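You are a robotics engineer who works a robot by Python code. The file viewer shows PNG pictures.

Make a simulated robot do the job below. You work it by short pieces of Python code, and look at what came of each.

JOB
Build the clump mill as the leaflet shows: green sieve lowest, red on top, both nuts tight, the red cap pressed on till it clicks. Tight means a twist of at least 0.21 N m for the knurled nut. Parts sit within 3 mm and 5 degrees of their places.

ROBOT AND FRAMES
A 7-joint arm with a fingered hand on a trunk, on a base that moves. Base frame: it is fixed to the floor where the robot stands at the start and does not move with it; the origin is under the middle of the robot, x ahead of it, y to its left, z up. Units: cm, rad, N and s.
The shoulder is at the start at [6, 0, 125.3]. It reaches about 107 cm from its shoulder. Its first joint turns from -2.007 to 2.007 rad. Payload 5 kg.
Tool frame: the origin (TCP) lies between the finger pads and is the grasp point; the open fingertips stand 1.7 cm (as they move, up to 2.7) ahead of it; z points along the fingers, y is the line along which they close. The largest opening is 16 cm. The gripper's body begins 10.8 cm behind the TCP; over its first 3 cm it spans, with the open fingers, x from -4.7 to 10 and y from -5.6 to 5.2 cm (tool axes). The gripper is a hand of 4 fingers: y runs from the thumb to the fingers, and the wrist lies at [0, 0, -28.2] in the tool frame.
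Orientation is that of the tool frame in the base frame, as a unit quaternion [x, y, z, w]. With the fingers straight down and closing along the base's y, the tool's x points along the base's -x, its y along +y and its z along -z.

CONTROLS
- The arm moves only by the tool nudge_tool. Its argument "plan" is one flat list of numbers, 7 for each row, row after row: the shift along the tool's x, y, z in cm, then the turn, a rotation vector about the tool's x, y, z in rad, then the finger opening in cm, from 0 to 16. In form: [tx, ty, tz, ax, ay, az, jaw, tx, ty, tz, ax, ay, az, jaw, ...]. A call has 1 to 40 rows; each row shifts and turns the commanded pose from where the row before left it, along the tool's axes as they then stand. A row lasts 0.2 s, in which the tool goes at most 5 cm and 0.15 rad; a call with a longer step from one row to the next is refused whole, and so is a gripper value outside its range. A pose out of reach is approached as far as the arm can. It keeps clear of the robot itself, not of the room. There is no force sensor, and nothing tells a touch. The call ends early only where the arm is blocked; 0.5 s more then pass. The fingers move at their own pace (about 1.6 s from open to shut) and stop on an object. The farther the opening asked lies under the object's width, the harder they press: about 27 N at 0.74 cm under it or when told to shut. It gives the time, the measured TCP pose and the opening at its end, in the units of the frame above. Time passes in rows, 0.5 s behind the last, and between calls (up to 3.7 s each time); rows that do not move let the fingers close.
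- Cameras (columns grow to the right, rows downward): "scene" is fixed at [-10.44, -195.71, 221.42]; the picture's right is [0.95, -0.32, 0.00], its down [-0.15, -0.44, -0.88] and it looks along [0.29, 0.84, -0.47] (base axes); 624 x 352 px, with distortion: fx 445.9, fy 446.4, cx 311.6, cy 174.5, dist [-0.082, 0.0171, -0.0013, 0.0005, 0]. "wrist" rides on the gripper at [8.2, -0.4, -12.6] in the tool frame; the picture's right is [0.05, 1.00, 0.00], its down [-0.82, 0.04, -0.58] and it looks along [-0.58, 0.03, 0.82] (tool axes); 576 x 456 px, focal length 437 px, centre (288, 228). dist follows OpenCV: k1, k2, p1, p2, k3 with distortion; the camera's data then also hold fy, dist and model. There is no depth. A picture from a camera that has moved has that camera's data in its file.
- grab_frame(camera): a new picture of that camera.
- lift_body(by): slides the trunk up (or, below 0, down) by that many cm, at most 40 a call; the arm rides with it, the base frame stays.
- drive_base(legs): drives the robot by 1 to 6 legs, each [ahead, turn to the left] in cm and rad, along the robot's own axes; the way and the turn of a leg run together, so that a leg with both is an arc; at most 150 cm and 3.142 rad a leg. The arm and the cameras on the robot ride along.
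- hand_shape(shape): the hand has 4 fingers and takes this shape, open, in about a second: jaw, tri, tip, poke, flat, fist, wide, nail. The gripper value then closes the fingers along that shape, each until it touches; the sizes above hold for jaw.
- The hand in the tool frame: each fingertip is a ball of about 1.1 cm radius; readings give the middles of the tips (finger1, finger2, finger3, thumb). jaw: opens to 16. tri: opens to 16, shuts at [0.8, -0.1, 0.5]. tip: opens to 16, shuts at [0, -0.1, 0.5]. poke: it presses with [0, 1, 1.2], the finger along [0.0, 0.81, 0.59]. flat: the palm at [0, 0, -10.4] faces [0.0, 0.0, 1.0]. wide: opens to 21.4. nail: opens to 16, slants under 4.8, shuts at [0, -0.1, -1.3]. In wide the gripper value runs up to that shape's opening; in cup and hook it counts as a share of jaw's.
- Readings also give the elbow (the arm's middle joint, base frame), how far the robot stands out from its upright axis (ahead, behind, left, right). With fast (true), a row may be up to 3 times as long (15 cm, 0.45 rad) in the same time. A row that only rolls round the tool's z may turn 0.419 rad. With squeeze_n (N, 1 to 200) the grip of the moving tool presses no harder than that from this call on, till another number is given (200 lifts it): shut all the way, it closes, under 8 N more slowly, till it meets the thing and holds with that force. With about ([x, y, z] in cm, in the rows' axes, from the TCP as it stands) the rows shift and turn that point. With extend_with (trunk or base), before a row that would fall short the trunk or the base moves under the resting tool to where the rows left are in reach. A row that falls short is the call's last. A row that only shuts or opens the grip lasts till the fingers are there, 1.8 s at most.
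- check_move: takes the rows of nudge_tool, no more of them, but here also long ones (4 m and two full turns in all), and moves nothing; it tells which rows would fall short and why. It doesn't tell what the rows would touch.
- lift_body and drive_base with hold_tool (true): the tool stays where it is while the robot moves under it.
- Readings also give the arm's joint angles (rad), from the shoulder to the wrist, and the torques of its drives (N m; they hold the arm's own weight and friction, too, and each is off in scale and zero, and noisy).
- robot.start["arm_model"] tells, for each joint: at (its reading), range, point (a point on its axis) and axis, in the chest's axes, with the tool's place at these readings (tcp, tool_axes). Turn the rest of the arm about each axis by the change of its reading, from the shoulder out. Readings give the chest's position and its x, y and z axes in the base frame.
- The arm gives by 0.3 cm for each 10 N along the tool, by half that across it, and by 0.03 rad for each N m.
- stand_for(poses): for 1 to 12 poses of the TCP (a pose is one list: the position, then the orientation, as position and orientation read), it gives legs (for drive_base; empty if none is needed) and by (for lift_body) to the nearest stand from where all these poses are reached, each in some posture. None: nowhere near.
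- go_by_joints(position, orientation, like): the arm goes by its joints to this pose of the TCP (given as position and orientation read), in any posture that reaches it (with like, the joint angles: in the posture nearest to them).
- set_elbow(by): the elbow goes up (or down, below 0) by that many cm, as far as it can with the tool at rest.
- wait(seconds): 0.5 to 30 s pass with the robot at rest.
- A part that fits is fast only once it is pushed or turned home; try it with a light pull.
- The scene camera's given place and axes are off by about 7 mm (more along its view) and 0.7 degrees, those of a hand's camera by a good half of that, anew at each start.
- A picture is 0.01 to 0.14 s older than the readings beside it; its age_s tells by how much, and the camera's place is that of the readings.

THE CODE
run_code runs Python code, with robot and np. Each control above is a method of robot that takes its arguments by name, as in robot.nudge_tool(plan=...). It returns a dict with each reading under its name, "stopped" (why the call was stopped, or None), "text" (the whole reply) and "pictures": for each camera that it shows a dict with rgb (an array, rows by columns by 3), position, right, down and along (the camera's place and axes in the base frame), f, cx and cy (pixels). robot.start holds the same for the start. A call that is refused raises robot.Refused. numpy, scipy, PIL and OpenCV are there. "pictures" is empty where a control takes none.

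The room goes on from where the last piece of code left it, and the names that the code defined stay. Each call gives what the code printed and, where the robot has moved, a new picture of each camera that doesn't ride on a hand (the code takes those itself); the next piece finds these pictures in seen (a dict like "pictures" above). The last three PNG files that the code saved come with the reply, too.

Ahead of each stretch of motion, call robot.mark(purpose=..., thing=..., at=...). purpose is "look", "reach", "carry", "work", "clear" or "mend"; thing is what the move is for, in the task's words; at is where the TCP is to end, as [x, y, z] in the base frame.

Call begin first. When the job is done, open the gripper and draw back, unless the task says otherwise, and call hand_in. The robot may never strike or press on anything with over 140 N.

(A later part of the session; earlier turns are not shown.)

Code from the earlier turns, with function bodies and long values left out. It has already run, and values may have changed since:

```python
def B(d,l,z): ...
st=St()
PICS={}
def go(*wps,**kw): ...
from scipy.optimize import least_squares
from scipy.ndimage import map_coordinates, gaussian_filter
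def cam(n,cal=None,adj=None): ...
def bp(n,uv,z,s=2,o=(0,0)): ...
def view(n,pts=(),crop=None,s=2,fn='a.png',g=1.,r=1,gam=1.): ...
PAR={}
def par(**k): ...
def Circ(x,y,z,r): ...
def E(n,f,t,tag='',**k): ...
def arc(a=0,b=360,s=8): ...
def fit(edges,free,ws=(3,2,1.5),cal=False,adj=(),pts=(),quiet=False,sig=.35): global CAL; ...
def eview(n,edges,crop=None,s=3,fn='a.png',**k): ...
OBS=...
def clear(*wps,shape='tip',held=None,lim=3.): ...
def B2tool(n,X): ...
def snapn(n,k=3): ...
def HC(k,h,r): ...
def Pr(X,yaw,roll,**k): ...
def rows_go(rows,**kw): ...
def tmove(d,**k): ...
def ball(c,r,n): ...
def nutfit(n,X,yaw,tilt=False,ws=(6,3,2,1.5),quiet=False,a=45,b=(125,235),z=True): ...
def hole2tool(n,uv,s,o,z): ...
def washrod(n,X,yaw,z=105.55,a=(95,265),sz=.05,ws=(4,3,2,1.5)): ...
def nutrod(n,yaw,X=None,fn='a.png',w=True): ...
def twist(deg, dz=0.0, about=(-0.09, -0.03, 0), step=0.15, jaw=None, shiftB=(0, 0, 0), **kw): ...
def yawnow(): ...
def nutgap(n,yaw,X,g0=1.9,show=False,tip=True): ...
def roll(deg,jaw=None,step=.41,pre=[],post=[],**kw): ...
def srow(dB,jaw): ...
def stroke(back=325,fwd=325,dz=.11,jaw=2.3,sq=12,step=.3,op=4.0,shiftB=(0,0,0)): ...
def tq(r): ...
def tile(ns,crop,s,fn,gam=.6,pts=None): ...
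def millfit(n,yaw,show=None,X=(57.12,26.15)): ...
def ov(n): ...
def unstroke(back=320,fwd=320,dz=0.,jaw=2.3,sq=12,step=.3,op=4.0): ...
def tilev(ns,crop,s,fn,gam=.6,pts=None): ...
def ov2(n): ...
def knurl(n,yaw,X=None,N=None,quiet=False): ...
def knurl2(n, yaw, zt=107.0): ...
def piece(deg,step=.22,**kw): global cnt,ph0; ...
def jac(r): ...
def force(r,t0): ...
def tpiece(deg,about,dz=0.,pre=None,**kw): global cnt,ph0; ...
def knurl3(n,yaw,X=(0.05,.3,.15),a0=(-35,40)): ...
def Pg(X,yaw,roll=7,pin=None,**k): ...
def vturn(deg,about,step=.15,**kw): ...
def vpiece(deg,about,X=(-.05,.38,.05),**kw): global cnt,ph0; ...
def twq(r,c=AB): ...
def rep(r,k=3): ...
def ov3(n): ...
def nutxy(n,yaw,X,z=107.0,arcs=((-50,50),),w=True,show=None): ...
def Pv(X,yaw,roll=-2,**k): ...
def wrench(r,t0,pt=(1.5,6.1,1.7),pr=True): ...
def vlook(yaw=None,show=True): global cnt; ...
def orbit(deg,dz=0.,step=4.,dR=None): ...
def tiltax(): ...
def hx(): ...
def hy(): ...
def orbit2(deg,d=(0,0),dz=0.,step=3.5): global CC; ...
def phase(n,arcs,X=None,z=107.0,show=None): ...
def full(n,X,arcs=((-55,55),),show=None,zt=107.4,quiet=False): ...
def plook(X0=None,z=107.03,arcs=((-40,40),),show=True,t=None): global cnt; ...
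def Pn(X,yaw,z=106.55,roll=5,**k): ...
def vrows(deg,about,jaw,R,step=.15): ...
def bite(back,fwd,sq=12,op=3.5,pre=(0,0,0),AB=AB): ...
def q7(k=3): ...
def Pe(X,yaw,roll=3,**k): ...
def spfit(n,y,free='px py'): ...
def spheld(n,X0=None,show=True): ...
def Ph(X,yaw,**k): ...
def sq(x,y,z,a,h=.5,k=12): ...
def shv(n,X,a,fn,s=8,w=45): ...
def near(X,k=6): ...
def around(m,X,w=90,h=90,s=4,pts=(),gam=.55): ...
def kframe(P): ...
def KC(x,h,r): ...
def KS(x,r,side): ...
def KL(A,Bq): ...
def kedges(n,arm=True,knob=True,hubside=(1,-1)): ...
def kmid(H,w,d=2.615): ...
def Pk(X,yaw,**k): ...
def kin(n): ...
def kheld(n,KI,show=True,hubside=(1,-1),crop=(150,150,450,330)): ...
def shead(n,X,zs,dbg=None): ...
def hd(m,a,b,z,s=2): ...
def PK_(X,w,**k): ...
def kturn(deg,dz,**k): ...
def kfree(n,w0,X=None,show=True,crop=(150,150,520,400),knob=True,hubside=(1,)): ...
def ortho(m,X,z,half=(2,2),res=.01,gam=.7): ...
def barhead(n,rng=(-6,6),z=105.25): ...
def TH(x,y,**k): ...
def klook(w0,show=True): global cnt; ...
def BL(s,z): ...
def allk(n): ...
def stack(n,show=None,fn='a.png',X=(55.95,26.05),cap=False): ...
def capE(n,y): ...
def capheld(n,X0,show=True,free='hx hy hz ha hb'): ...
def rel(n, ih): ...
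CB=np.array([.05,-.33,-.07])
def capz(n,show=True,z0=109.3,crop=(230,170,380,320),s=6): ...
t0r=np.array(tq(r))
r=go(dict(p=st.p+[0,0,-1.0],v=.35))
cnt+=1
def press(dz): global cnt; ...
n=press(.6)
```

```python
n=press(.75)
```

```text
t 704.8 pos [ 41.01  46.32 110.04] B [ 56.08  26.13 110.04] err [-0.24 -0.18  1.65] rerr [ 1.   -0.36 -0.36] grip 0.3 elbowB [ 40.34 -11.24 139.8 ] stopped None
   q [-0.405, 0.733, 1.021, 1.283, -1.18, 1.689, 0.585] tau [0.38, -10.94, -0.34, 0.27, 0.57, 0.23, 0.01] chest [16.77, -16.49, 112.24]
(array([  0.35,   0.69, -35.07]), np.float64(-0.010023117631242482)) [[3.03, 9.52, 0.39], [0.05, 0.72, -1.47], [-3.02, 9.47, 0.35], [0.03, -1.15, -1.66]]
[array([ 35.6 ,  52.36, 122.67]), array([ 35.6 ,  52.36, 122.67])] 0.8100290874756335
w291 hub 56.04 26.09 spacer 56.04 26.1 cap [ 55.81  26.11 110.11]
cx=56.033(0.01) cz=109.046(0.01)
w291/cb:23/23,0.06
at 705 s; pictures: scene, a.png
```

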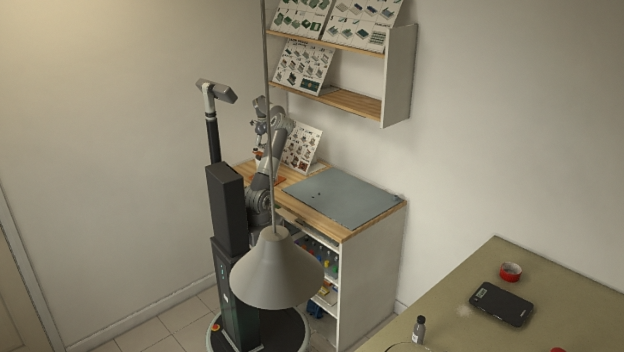

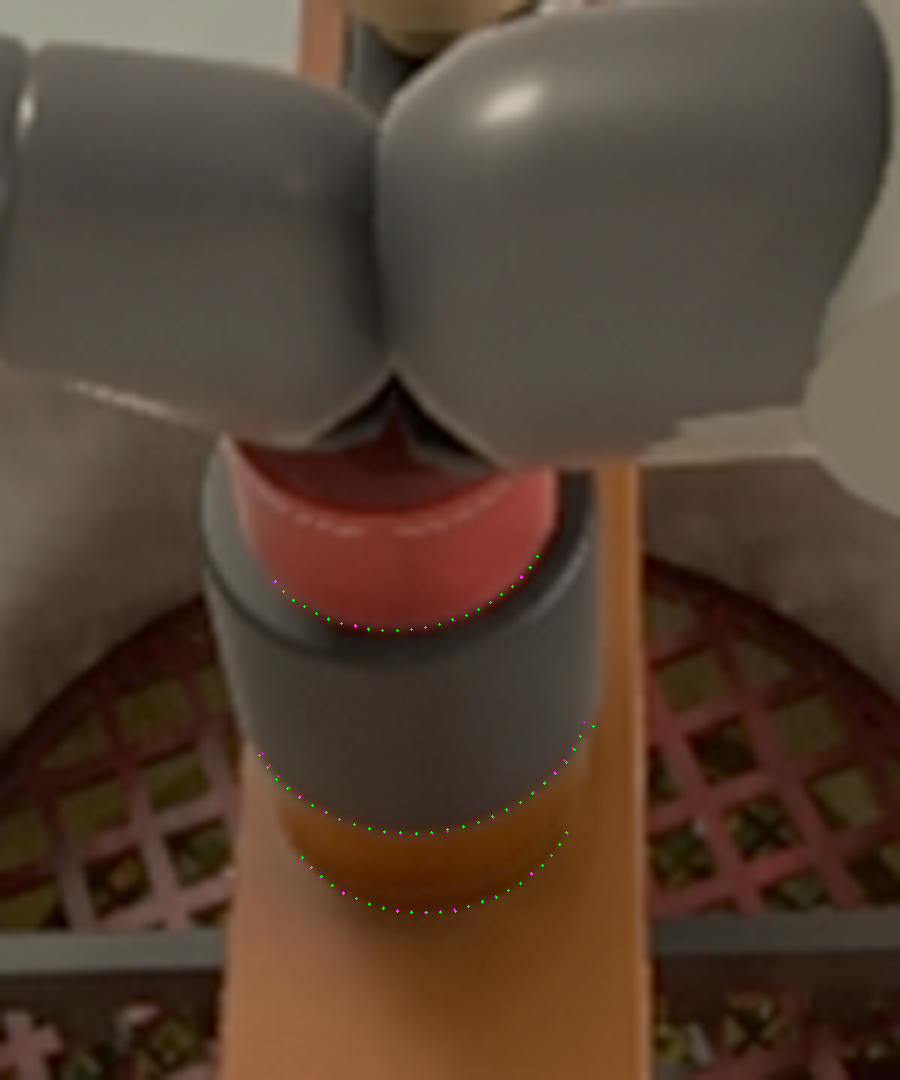

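```python
n=press(.7)
tile(['w288','w289','w290','w291',n],(255,230,340,330),4,'b.png',gam=.7)
```

```text
t 705.8 pos [ 40.87  46.18 109.93] B [ 55.89  26.05 109.93] err [-0.38 -0.32  2.24] rerr [ 1.1  -0.41 -0.25] grip 0.54 elbowB [ 40.2  -11.21 139.96] stopped None
   q [-0.403, 0.733, 1.023, 1.29, -1.178, 1.679, 0.593] tau [0.28, -3.89, -2.67, 2.68, 0.84, 0.35, 0.01] chest [16.9, -16.54, 112.36]
(array([  0.47,   1.42, -45.36]), np.float64(-0.010025297285032157)) [[3.03, 9.52, 0.39], [-0.03, 0.77, -1.58], [-3.02, 9.47, 0.35], [-0.02, -1.04, -1.81]]
[array([ 35.48,  52.18, 122.44]), array([ 35.48,  52.18, 122.44])] 3.9481070297270957
w292 hub 55.91 26.03 spacer 55.94 26.06 cap [ 55.64  26.03 109.92]
cx=55.894(0.01) cz=109.003(0.01)
w292/cb:23/23,0.09
at 706 s; pictures: scene, a.png, b.png
```

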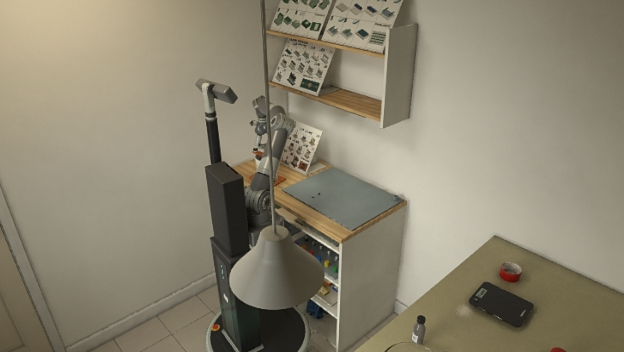

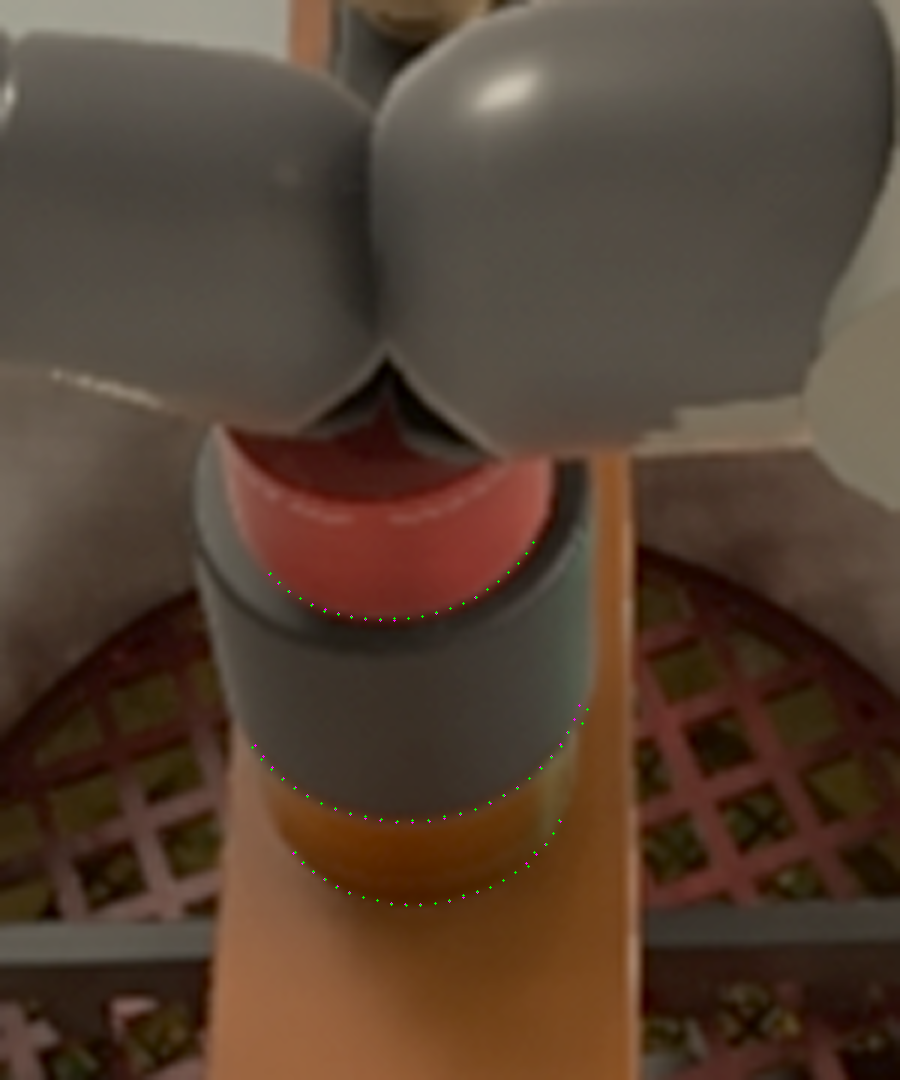

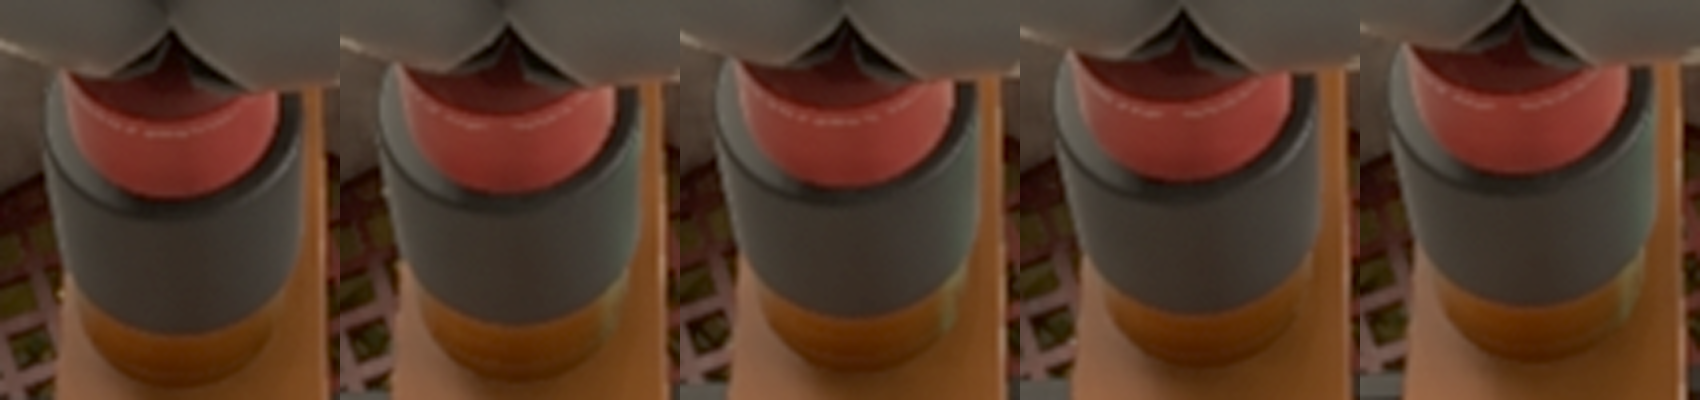

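```python
r=go(dict(p=st.p+[0,0,2.9],v=1.,blend=0),dict(p=st.p+[0,0,3.3]+B(.1,-.08,0),jaw=3.0,n=1,blend=0),dict(n=1)); print(r['fingertips']); t0r=np.array(tq(r))
n=f'w{cnt}'; cnt+=1; snapn(n,4); capz(n,z0=109.1,show=False)
print('cap bottom in tool',B2tool(n,[PAR['cx'],PAR['cy'],PAR['cz']]))
tile(['w287',n],(250,200,350,350),6,'a.png',gam=.7)
```

```text
t 707.2 pos [ 41.16  46.36 111.24] B [ 56.23  26.1  111.24] err [-0.21 -0.11  0.25] rerr [ 0.23 -0.08 -0.27] grip 2.55 elbowB [ 39.77 -11.03 140.06] stopped None
   q [-0.419, 0.721, 1.004, 1.253, -1.175, 1.731, 0.546] tau [-0.41, -35.15, 7.17, -7.84, -0.24, -0.33, -0.03] chest [16.85, -16.11, 112.36]
[[3.0, 12.23, -1.28], [0.01, 2.54, -1.22], [-2.98, 12.23, -1.39], [0.01, -2.72, -1.3]]
[array([ 35.73,  52.39, 123.55]), array([ 35.73,  52.39, 123.55])] 1.1210366410818713
w293 hub 55.96 25.98 spacer 55.98 26.04 cap [ 55.91  26.02 111.18]
cx=55.956(0.01) cz=109.081(0.01)
w293/cb:23/23,0.09
cap bottom in tool [-0.03 -0.41  2.02]
at 707 s; pictures: scene, a.png
```

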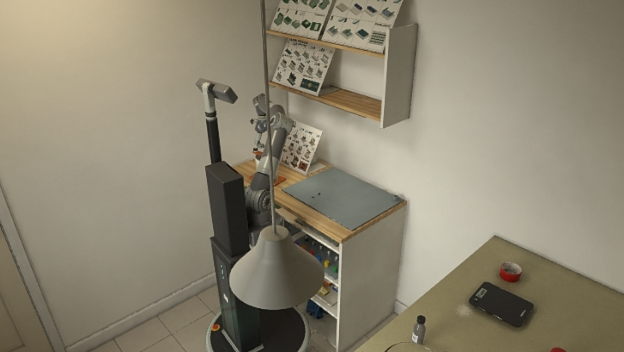

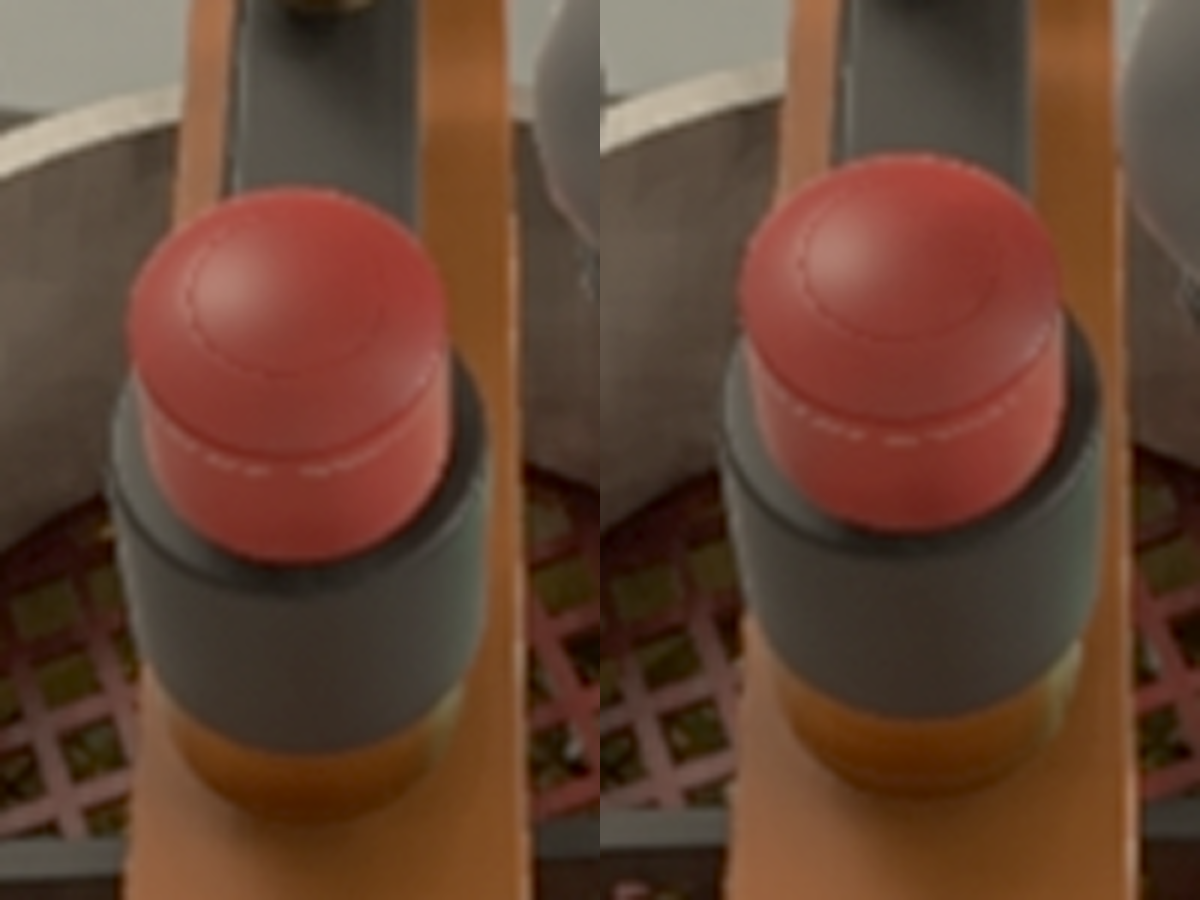

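```python
robot.mark(purpose='work',thing='red cap',at=list(st.p+[0,0,-1.8]))
r=rows_go([srow((0,0,-.9),3.0),srow((.0,.02,-.92),3.0),[0,0,0,0,0,0,0],[0,0,0,0,0,0,0]],squeeze_n=7); print(r['fingertips'],force(r,t0r))
n=f'w{cnt}'; cnt+=1; snapn(n,4); capz(n,z0=109.1,show=True); n0=n
```

```text
t 709.3 pos [ 41.23  46.18 109.22] B [ 56.22  25.91 109.22] err [-0.13 -0.31  0.05] rerr [ 0.23 -0.08 -0.27] grip 1.62 elbowB [ 40.18 -10.91 139.5 ] stopped None
   q [-0.408, 0.733, 1.002, 1.29, -1.166, 1.682, 0.581] tau [0.01, -35.95, 7.61, -7.89, -0.08, -0.31, -0.02] chest [16.85, -16.11, 112.36]
[[2.94, 11.3, -0.54], [0.0, 1.68, -1.19], [-3.0, 11.66, -0.79], [0.0, -2.21, -1.42]] (array([-0.4 , -0.06,  1.01]), np.float64(-0.01001604414596938))
[array([ 35.89,  52.4 , 121.73]), array([ 35.89,  52.4 , 121.73])] 3.8711533970922676
w294 hub 56.0 25.93 spacer 56.01 26.0 cap [ 55.98  25.9  109.25]
cx=56.004(0.01) cz=109.034(0.01)
w294/cb:23/23,0.13
at 709 s; pictures: scene, a.png
```

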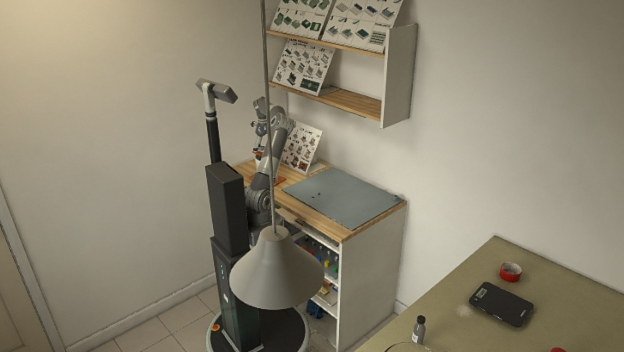

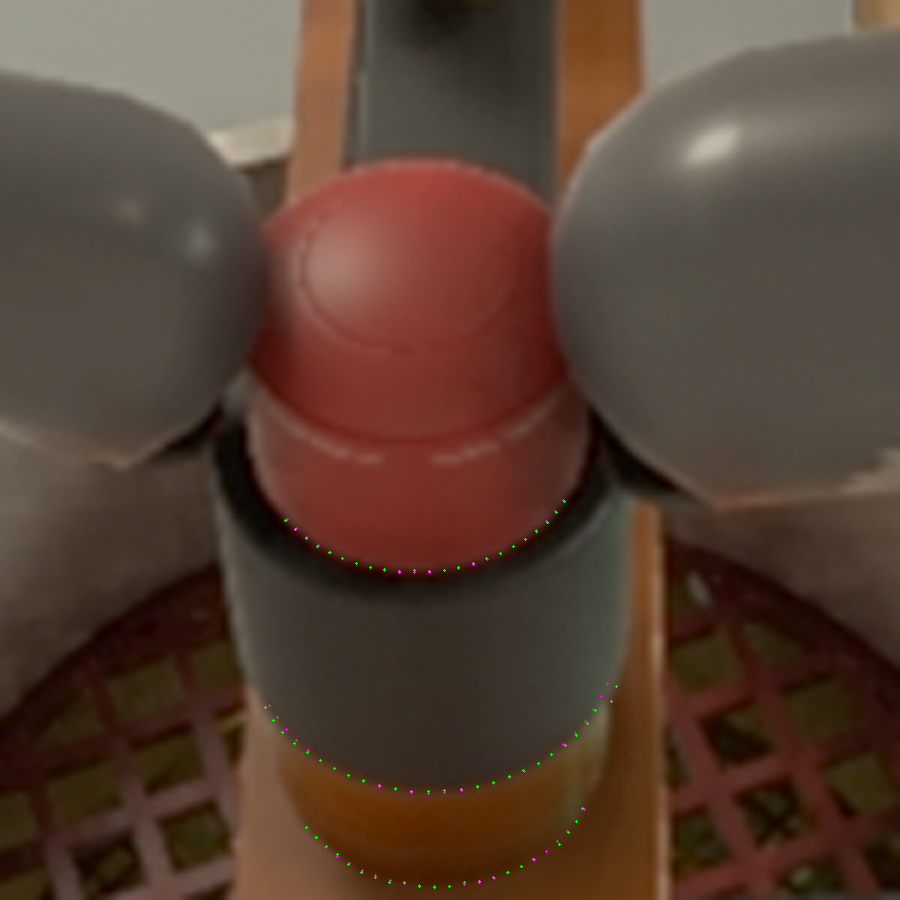

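```python
r=rows_go([[0,0,0,0,0,0,0]]*2+[srow((0,0,.2),0),srow((0,0,.2),0)]); print(r['fingertips'],force(r,t0r))
n=f'w{cnt}'; cnt+=1; snapn(n,4); capz(n,z0=109.15,show=False)
tile([n0,n],(240,180,370,340),5,'a.png',gam=.7)
```

```text
t 710.5 pos [ 41.13  46.38 109.56] B [ 56.21  26.13 109.56] err [-0.23 -0.11 -0.01] rerr [ 0.23 -0.08 -0.27] grip 1.5 elbowB [ 40.28 -11.16 139.58] stopped None
   q [-0.414, 0.731, 0.998, 1.279, -1.166, 1.693, 0.572] tau [-0.6, -37.07, 7.53, -8.07, -0.19, -0.17, -0.09] chest [16.85, -16.1, 112.36]
[[3.05, 9.52, 0.52], [0.0, 1.68, -1.19], [-3.05, 9.5, 0.4], [0.0, -2.21, -1.42]] (array([-0.6 , -0.63,  2.4 ]), np.float64(0.06009396942938742))
[array([ 35.87,  52.63, 122.12]), array([ 35.87,  52.63, 122.12])] 0.8184989745776479
w295 hub 56.04 26.05 spacer 56.0 26.13 cap [ 56.    26.11 109.62]
cx=56.050(0.01) cz=109.181(0.01)
w295/cb:23/23,0.14
at 711 s; pictures: scene, a.png
```

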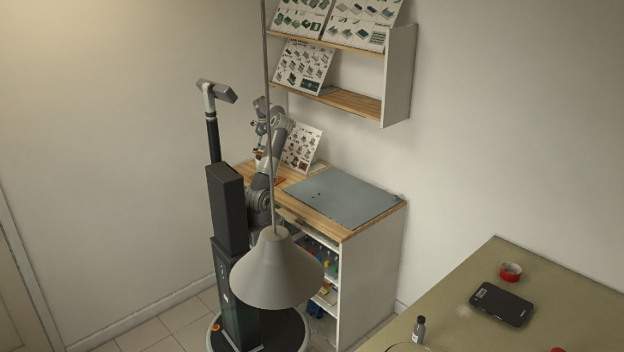

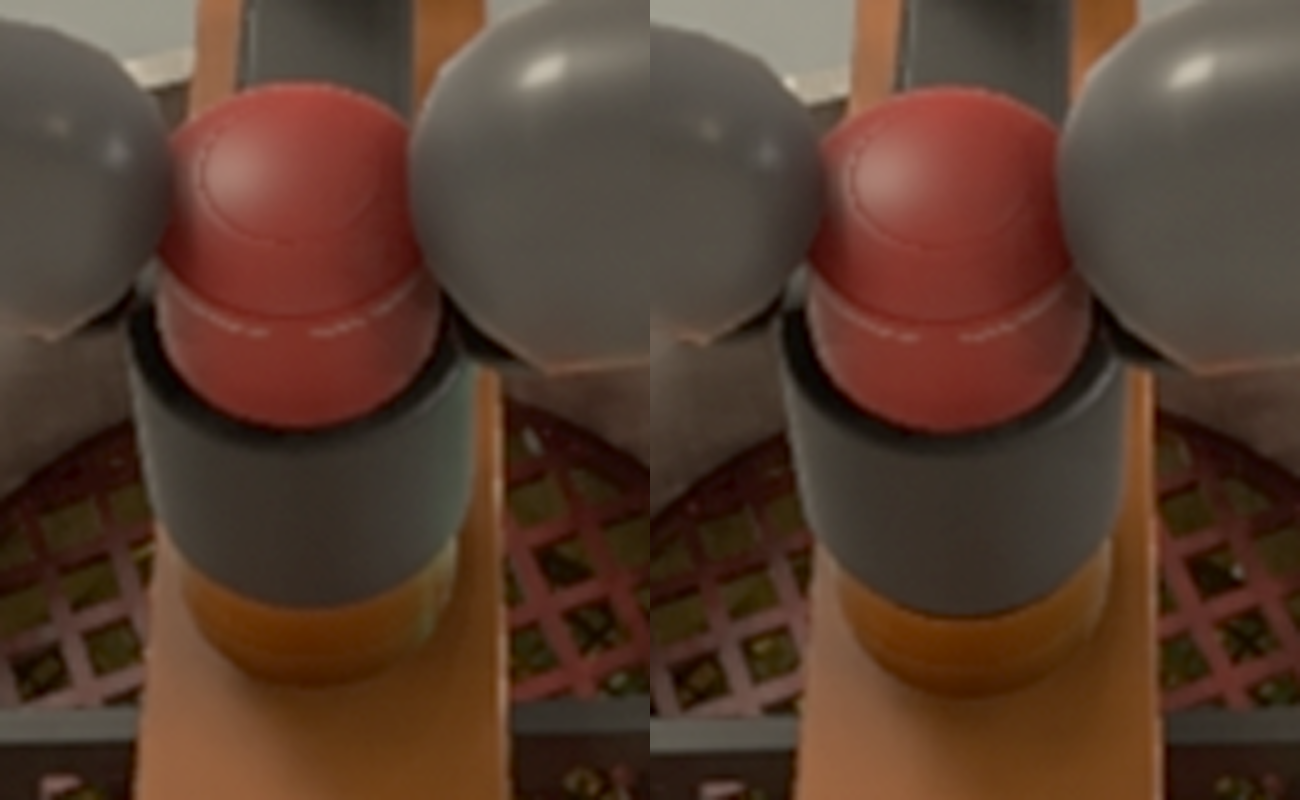

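```python
r=rows_go([srow((0,0,-.3),0),srow((0,0,-.28),0)]); print(r['fingertips'],force(r,t0r))
n=f'w{cnt}'; cnt+=1; snapn(n,4); capz(n,z0=109.05,show=False); n1=n
robot.mark(purpose='clear',thing='red cap',at=list(st.p+[0,0,2.2]))
r=rows_go([[0,0,0,0,0,0,3.2],srow((0,0,1.0),3.4),srow((0,0,1.0),3.6)]); print(r['fingertips'])
n=f'w{cnt}'; cnt+=1; snapn(n,4); capz(n,z0=109.05,show=False)
tile([n0,n1],(240,180,370,340),5,'a.png',gam=.7); tile(['w293',n],(250,200,350,350),6,'b.png',gam=.7)
```

```text
t 711.2 pos [ 41.14  46.41 109.2 ] B [ 56.23  26.16 109.2 ] err [-0.22 -0.08  0.21] rerr [ 0.23 -0.08 -0.27] grip 1.55 elbowB [ 40.24 -10.73 139.57] stopped None
   q [-0.412, 0.733, 0.998, 1.288, -1.164, 1.679, 0.581] tau [0.74, -35.57, 7.51, -7.32, 0.05, -0.26, 0.01] chest [16.84, -16.11, 112.37]
[[3.05, 9.52, 0.52], [0.0, 1.68, -1.19], [-3.05, 9.5, 0.4], [-0.01, -2.18, -1.49]] (array([-0.6 , -0.38, -0.01]), np.float64(-0.04006830771632077))
[array([ 35.86,  52.42, 121.66]), array([ 35.86,  52.42, 121.66])] 3.6939875730994154
w296 hub 55.99 26.05 spacer 56.01 26.04 cap [ 55.97  26.03 109.21]
cx=56.009(0.01) cz=109.011(0.01)
w296/cb:23/23,0.09
t 713.0 pos [ 41.18  46.23 111.06] B [ 56.2   25.98 111.06] err [-0.18 -0.26  0.07] rerr [ 0.23 -0.08 -0.27] grip 3.53 elbowB [ 40.01 -11.16 139.87] stopped None
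   q [-0.414, 0.726, 1.014, 1.253, -1.183, 1.735, 0.548] tau [-0.22, -36.1, 7.13, -7.67, -0.32, -0.16, -0.06] chest [16.83, -16.1, 112.31]
[[3.01, 11.98, -1.02], [-0.02, 2.79, -1.22], [-2.96, 12.35, -1.51], [-0.02, -3.12, -1.43]]
[array([ 35.73,  52.37, 123.63]), array([ 35.73,  52.37, 123.63])] 2.98014767097141
w297 hub 55.93 25.98 spacer 55.94 25.96 cap [ 55.89  25.96 111.12]
cx=55.930(0.01) cz=109.056(0.01)
w297/cb:23/23,0.11
at 713 s; pictures: scene, a.png, b.png
```

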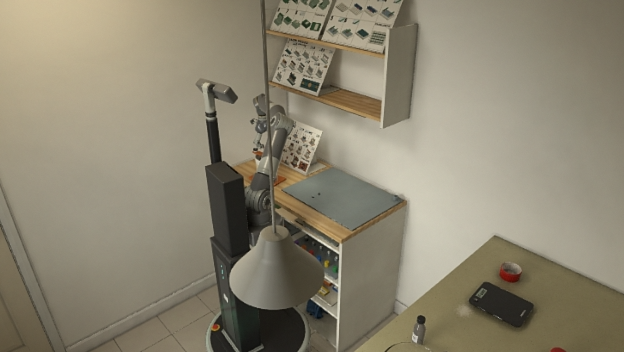

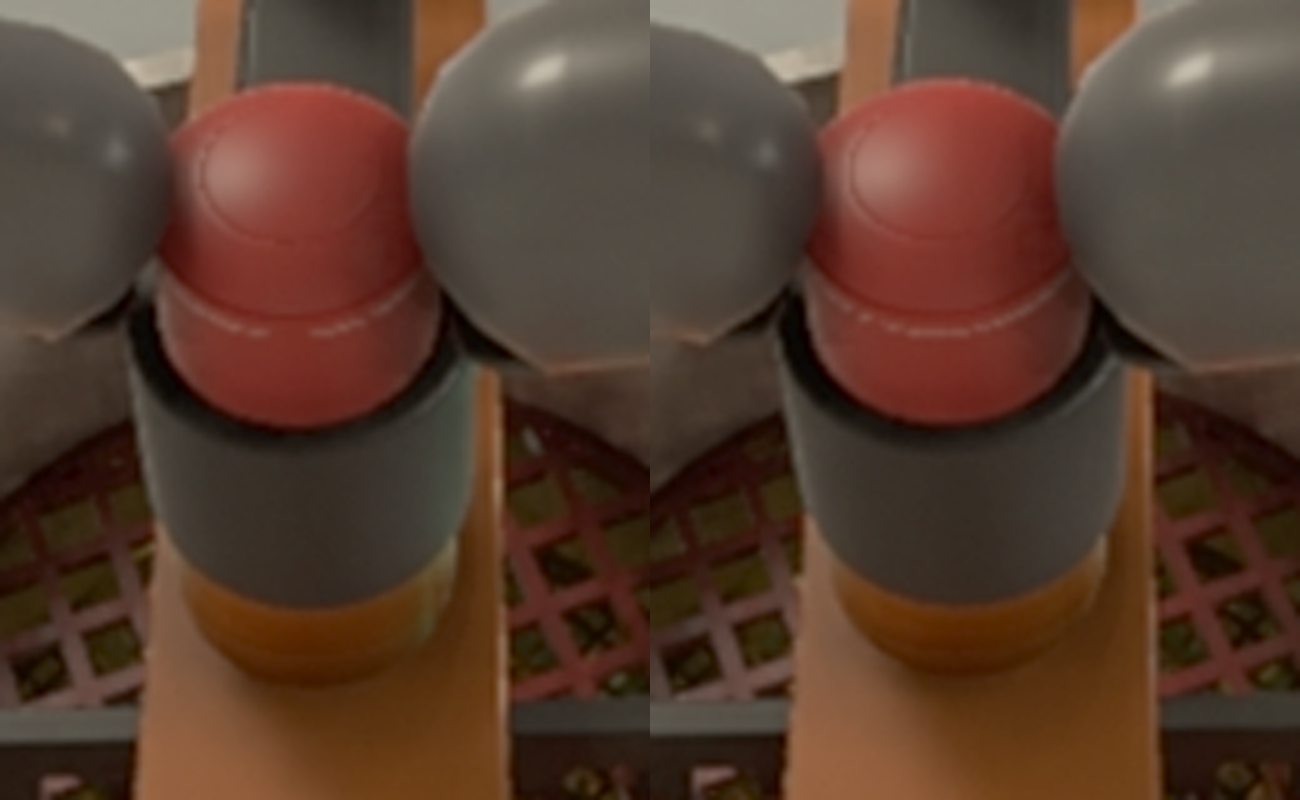

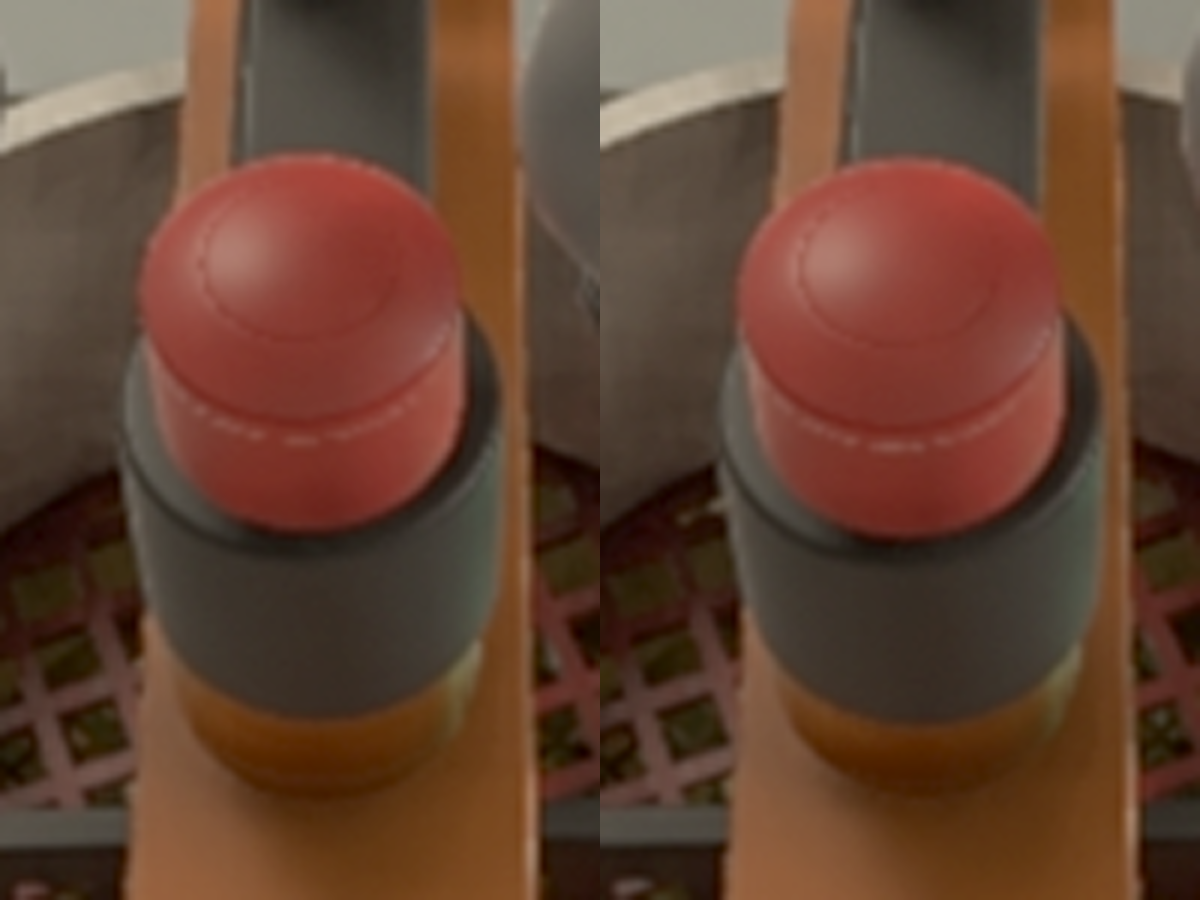

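```python
def gray(m): return PICS[m]['img'].astype(np.float32).mean(2)
def shift(a,b,box):
    x0,y0,x1,y1=box; A=gray(a)[y0:y1,x0:x1]; Bm=gray(b); best=None; yy,xx=np.mgrid[y0:y1,x0:x1].astype(float)
    def f(d):
        S=map_coordinates(Bm,[yy+d[1],xx+d[0]],order=3); S=S-S.mean(); A0=A-A.mean(); return (S/S.std()-A0/A0.std()).ravel()
    o=min((least_squares(f,[0,d0]) for d0 in (-3,0,3)),key=lambda o:o.cost); return o.x.round(2)
boxes={'cap top':(280,190,320,205),'cap bottom':(280,255,320,267),'hub rim L':(265,240,280,262),'hub bottom':(280,294,325,307),'spacer bottom':(285,310,320,322),'knob':(280,130,330,180),'rotor/sieve L':(235,290,265,335),'rotor/sieve R':(342,280,375,335),'hopper far':(235,190,275,210),'hopper near':(190,400,260,450)}
for k,bx_ in boxes.items(): print(k,shift('w294','w295',bx_),shift('w296','w295',bx_))
tile(['w294','w295'],(150,60,450,456),2,'a.png',gam=.7)
```

```text
cap top [1.36 0.89] [0.4  1.65]
cap bottom [0.16 0.75] [0.46 1.32]
hub rim L [0.43 0.93] [0.44 1.27]
hub bottom [1.24 2.29] [0.81 3.13]
spacer bottom [1.46 1.94] [1.23 4.19]
knob [1.66 2.6 ] [0.39 3.64]
rotor/sieve L [1.67 1.7 ] [1.57 3.27]
rotor/sieve R [0.4  1.83] [0.28 3.23]
hopper far [2.02 3.13] [3.75 4.22]
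hopper near [ 2.31 -0.14] [2.3  1.58]
at 713 s; pictures: a.png
```

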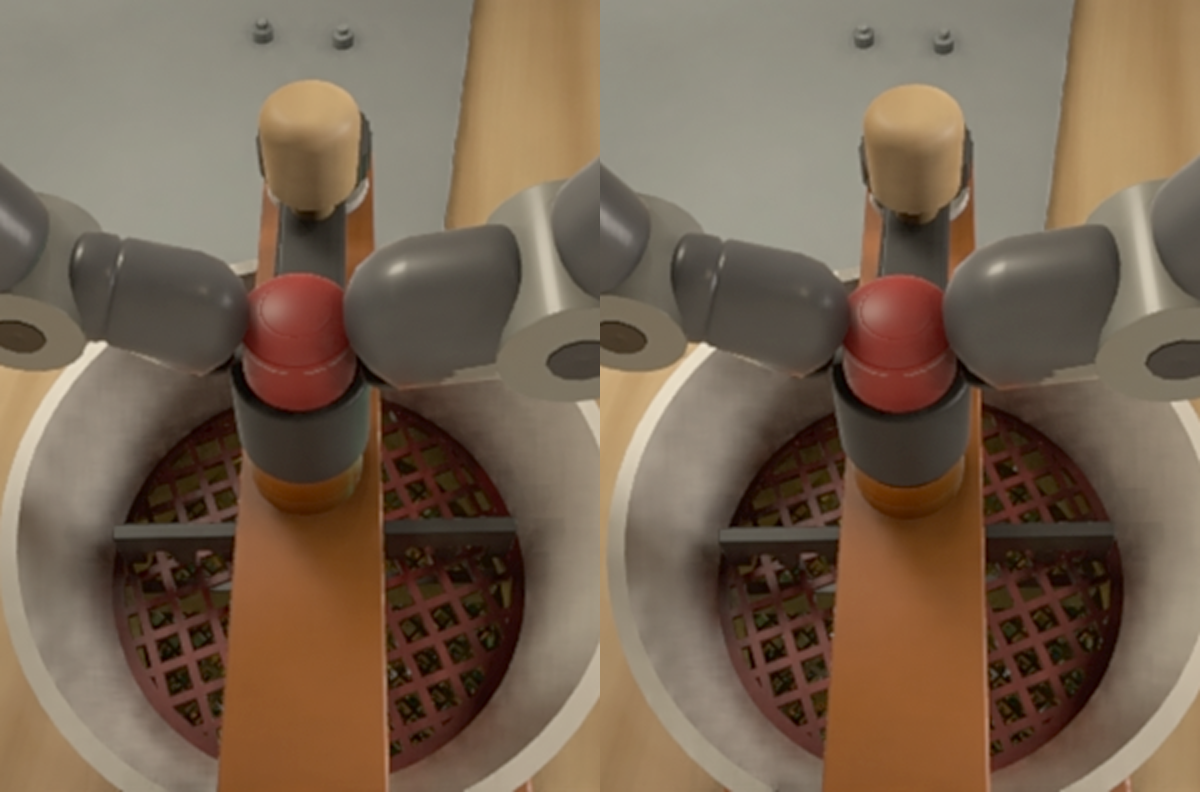

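```python
OBS['cap']=('v',55.95,26.0,110.6,1.0)
W=[dict(p=st.p+[0,0,3],jaw=5,v=3,blend=.6),Pr([50.5,30.5,120],-70,0,jaw=12)]
robot.mark(purpose='clear',thing='clump mill',at=list(W[-1]['p']))
clear(*W,shape='nail')
r=go(*W); print(r['fingertips'])
n=f'w{cnt}'; cnt+=1; snapn(n,5); view(n,gam=.7)
```

```text
4 rows, reach 73.3 {} every row is in reach

t 714.2 pos [ 34.21  48.02 119.98] B [ 50.52  30.4  119.98] err [-0.08 -0.22 -0.02] rerr [ 0.42 -0.18 -0.53] grip 11.1 elbowB [ 36.36  -5.79 140.41] stopped None
   q [-0.649, 0.705, 0.93, 0.958, -1.258, 2.077, 0.215] tau [-0.19, -38.69, 6.51, -8.21, 0.09, -0.3, -0.03] chest [16.9, -16.2, 112.39]
[[2.93, 12.5, -1.49], [-0.04, 6.69, 0.71], [-2.96, 12.47, -1.46], [0.07, -6.81, 0.43]]
[array([ 28.31,  53.64, 132.58]), array([ 28.31,  53.64, 132.58])] 2.0111184718161144
at 714 s; pictures: scene, a.png
```

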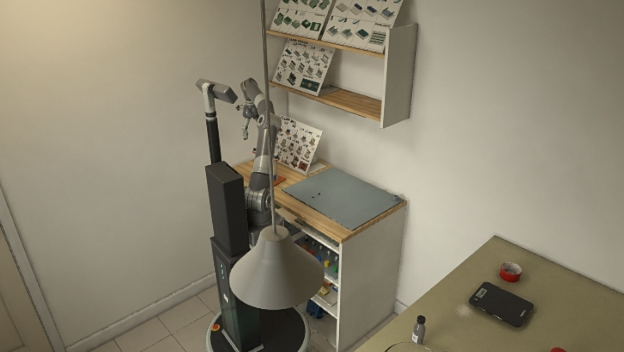

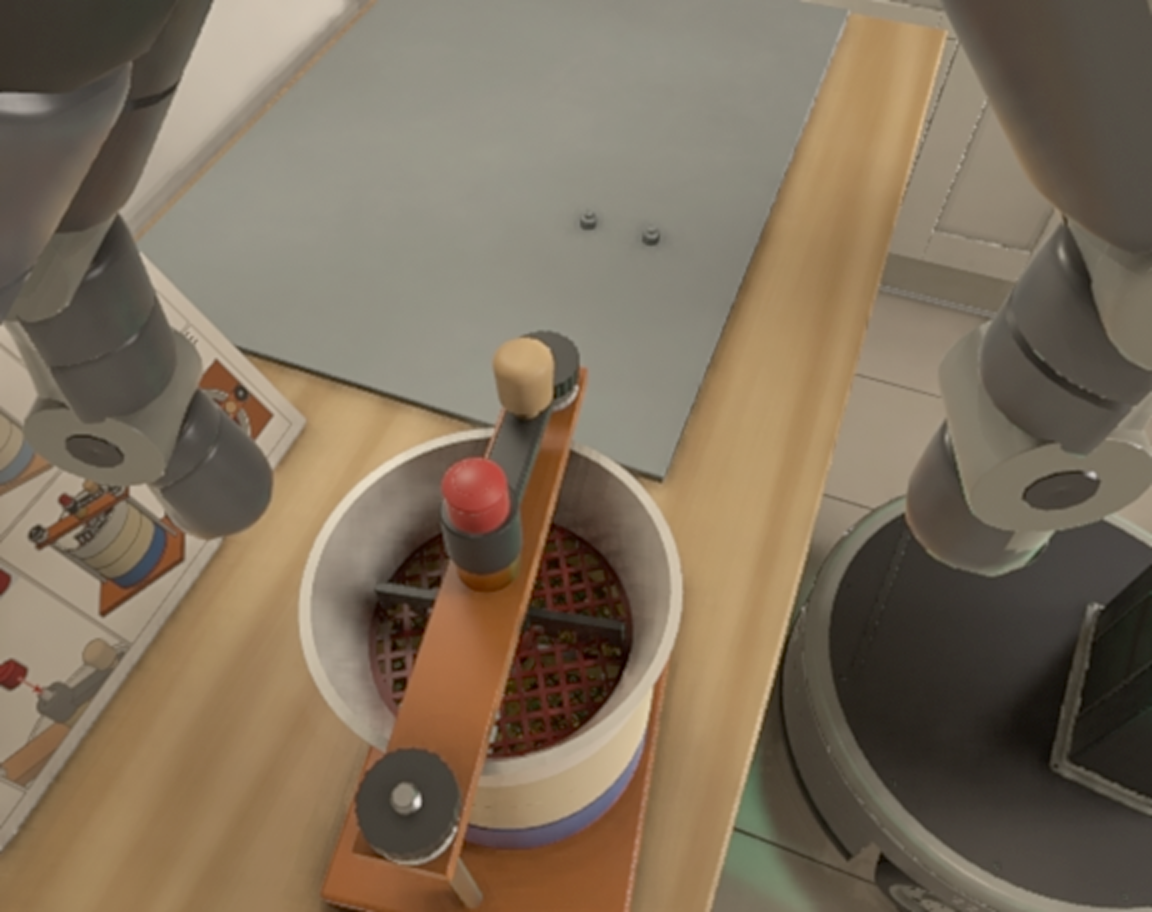

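```python
n='w298'
X=bp(n,[[408,798]],107.0,2); X=nutxy(n,-70,X,arcs=((-60,60),(130,230))); full(n,X,arcs=((-55,55),(135,225)))
for m,uv in [('w276',(150+852/3,150+462/3)),('w272',(130+1125/4,150+880/4))]:
    X1=bp(m,[uv],107.03,1); C=cam(m)[0]; X1=nutxy(m,-15,X1,z=107.03,arcs=((-20,40),(130,230))); full(m,X1,arcs=((130,200),))
par(ox=(55.95,.5),oy=(26.1,.5),oz=(104.25,.3),oa=(0,2),ob=(0,2),oR=(7.07,.03))
eh=[E(n,HC('o',0,'oR'),np.r_[arc(-60,60,4),arc(130,260,4)],'rim')]; fit(eh,'ox oy oz',ws=(5,3),quiet=True); fit(eh,'ox oy oz oa ob',ws=(2,1.5))
rel(n,CB)
print('knob top',bp(n,[[523,362]],110.35,2),'cap top',bp(n,[[475,484]],110.5,2),'left nut',X)
eview(n,eh,crop=(130,150,370,456),s=3,gam=.7)
```

```text
w298 nut [ 54.46  34.61 107.  ] in tool [ 2.59  5.   13.01]
w298 yaw -71 centre [54.45 34.6 ] protrusion 0.49 19 amp,phase [(0.012, 5.5), (0.007, 6.7)]
w276 nut [ 56.66  17.91 107.03] in tool [ 1.03 -5.62  3.11]
w276 yaw 9 centre [56.66 17.95] protrusion 0.28 10 amp,phase [(0.013, 14.0)]
w272 nut [ 57.32  17.6  107.03] in tool [ 1.81 -5.83  7.94]
w272 yaw 14 centre [57.31 17.59] protrusion 0.44 21 amp,phase [(0.016, 13.0)]
ox=56.096(0.01) oy=26.055(0.02) oz=103.920(0.04) oa=0.090(0.38) ob=-0.010(0.27)
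w298/rim:62/64,0.05
w298 hub 56.07 26.02 spacer 56.09 26.01 cap [ 50.23  30.36 120.04]
knob top [ 56.65  20.86 110.35] cap top [ 55.95  26.08 110.5 ] left nut [ 54.46  34.61 107.  ]
at 714 s; pictures: a.png
```

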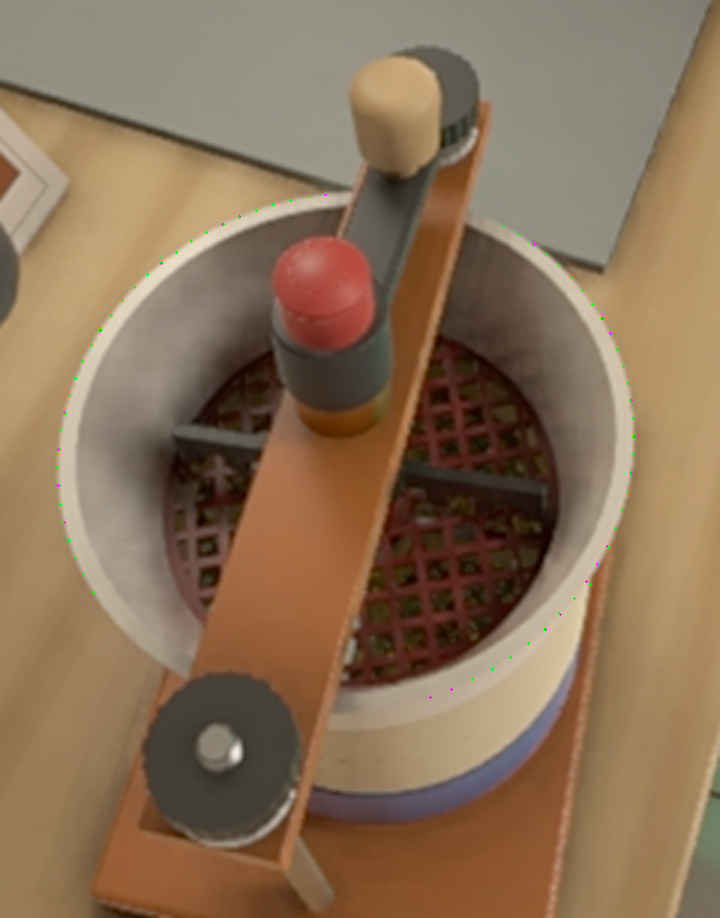

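```python
def ph(m,X,z,arcs):
    C=cam(m)[0]; y=np.degrees(np.arctan2(X[1]-C[1],X[0]-C[0])); par(qx=(X[0],1),qy=(X[1],1),qz=(z,.05))
    es=[E(m,Circ('qx','qy','qz','Rn'),arc(y+a,y+b,1),'t',thr=1.2) for a,b in arcs]; fit(es,'qx qy',ws=(7,4,2),quiet=True); fit(es,'qx qy qz',ws=(1.5,),quiet=True); c0=np.array([PAR['qx'],PAR['qy']]); o=[]
    for e in es:
        P=bp(m,e['uv'],PAR['qz'],1); d=P[:,:2]-c0; t=np.arctan2(d[:,1],d[:,0]); tt=np.unwrap(t); tt-=tt.mean(); rr=np.hypot(*d.T)
        c=np.linalg.lstsq(np.c_[np.ones_like(t),tt,tt**2,tt**3,np.cos(24*t),np.sin(24*t)],rr,rcond=None)[0]; o.append((round(float(np.hypot(c[4],c[5])),3),round(float(np.degrees(np.arctan2(c[5],c[4]))/24%15),1)))
    print(m,c0.round(2),round(PAR['qz'],2),o)
A4=((-80,0),(0,80),(110,180),(180,250))
print('left')
for m in ['w221','w252','w253','w261','w277','w278','w298']: ph(m,[54.38,34.6],107.0,A4)
print('right')
for m in ['w228','w243','w251','w272','w275','w276','w277','w278']: ph(m,[57.33,17.72],107.03,A4)
```

```text
left
w221 [54.49 34.55] 107.0 [(0.013, 4.0), (0.013, 3.2), (0.022, 6.2), (0.011, 3.1)]
w252 [54.3  34.63] 107.05 [(0.015, 4.7), (0.014, 4.3), (0.018, 3.8), (0.014, 2.8)]
w253 [54.27 34.72] 107.08 [(0.014, 4.2), (0.013, 4.1), (0.017, 3.4), (0.01, 4.8)]
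w261 [54.32 34.76] 107.09 [(0.013, 3.7), (0.013, 4.2), (0.011, 2.0), (0.019, 4.1)]
w277 [54.4  34.54] 106.98 [(0.015, 5.5), (0.017, 5.9), (0.016, 4.8), (0.018, 4.2)]
w278 [54.4  34.45] 107.04 [(0.015, 5.4), (0.016, 5.9), (0.015, 5.1), (0.023, 4.4)]
w298 [54.45 34.59] 107.0 [(0.016, 6.0), (0.016, 5.9), (0.016, 8.1), (0.009, 3.8)]
right
w228 [57.41 17.75] 107.18 [(0.012, 12.5), (0.017, 12.9), (0.008, 11.9), (0.015, 13.5)]
w243 [57.39 17.79] 107.12 [(0.012, 12.6), (0.012, 12.4), (0.012, 12.3), (0.016, 14.0)]
w251 [57.47 17.84] 107.05 [(0.014, 10.8), (0.014, 10.6), (0.012, 12.3), (0.01, 11.4)]
w272 [57.22 17.61] 107.2 [(0.013, 12.8), (0.012, 12.1), (0.015, 11.6), (0.014, 12.6)]
w275 [57.28 17.66] 107.06 [(0.014, 12.4), (0.031, 2.5), (0.016, 11.9), (0.011, 12.7)]
w276 [57.21 17.69] 107.08 [(0.018, 11.3), (0.009, 12.3), (0.015, 11.7), (0.013, 12.8)]
w277 [57.31 17.78] 107.11 [(0.022, 11.5), (0.017, 11.9), (0.013, 11.6), (0.017, 13.2)]
w278 [57.3  17.66] 107.16 [(0.014, 12.6), (0.017, 12.9), (0.013, 12.0), (0.018, 13.2)]
at 714 s; pictures: none, as the robot has not moved
```

```python
r=robot.wait(seconds=30); st.r=r
n=f'w{cnt}'; cnt+=1; snapn(n,6)
r=robot.wait(seconds=30); st.r=r
n2=f'w{cnt}'; cnt+=1; snapn(n2,6)
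for m in ['w298',n,n2]: ph(m,[54.45,34.6],107.0,A4)
tile(['w298',n,n2],(170,365,238,435),8,'a.png',gam=.6)
```

```text
[array([ 28.35,  53.64, 132.57]), array([ 28.35,  53.64, 132.57])] 1.6234276011208577
[array([ 28.35,  53.64, 132.57]), array([ 28.35,  53.64, 132.57])] 4.998359070419103
w298 [54.45 34.59] 107.0 [(0.016, 6.0), (0.017, 5.9), (0.016, 7.9), (0.009, 3.7)]
w299 [54.4  34.62] 106.97 [(0.016, 6.2), (0.015, 5.6), (0.017, 7.6), (0.02, 3.1)]
w300 [54.4  34.62] 106.98 [(0.016, 6.3), (0.016, 5.5), (0.015, 7.8), (0.013, 3.5)]
at 774 s; pictures: scene, a.png
```

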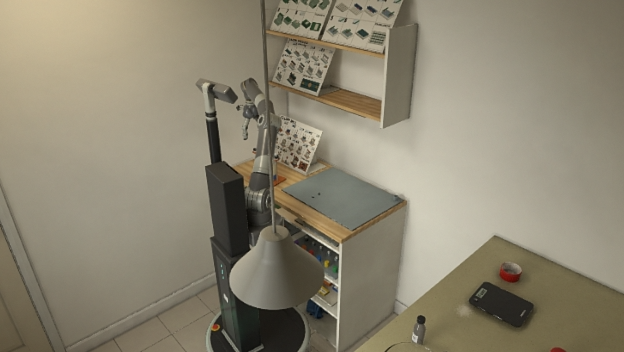

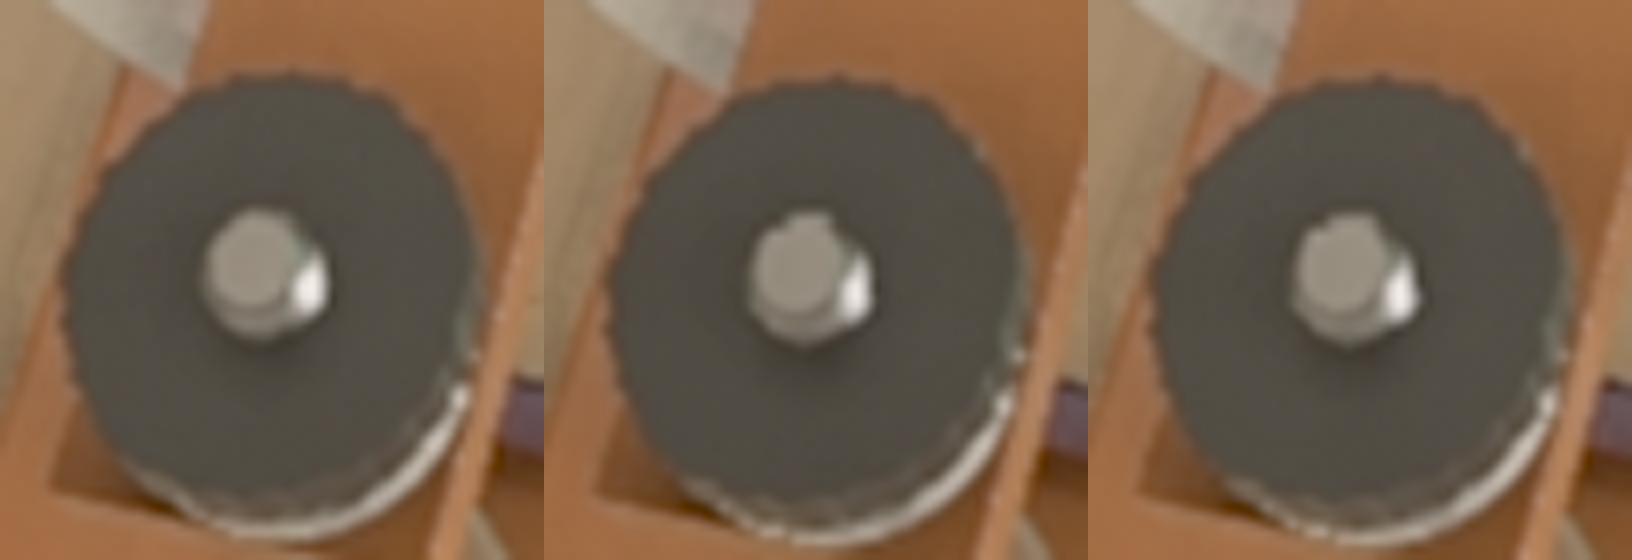

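Request:
hand_in()

```text
Handed in.
```

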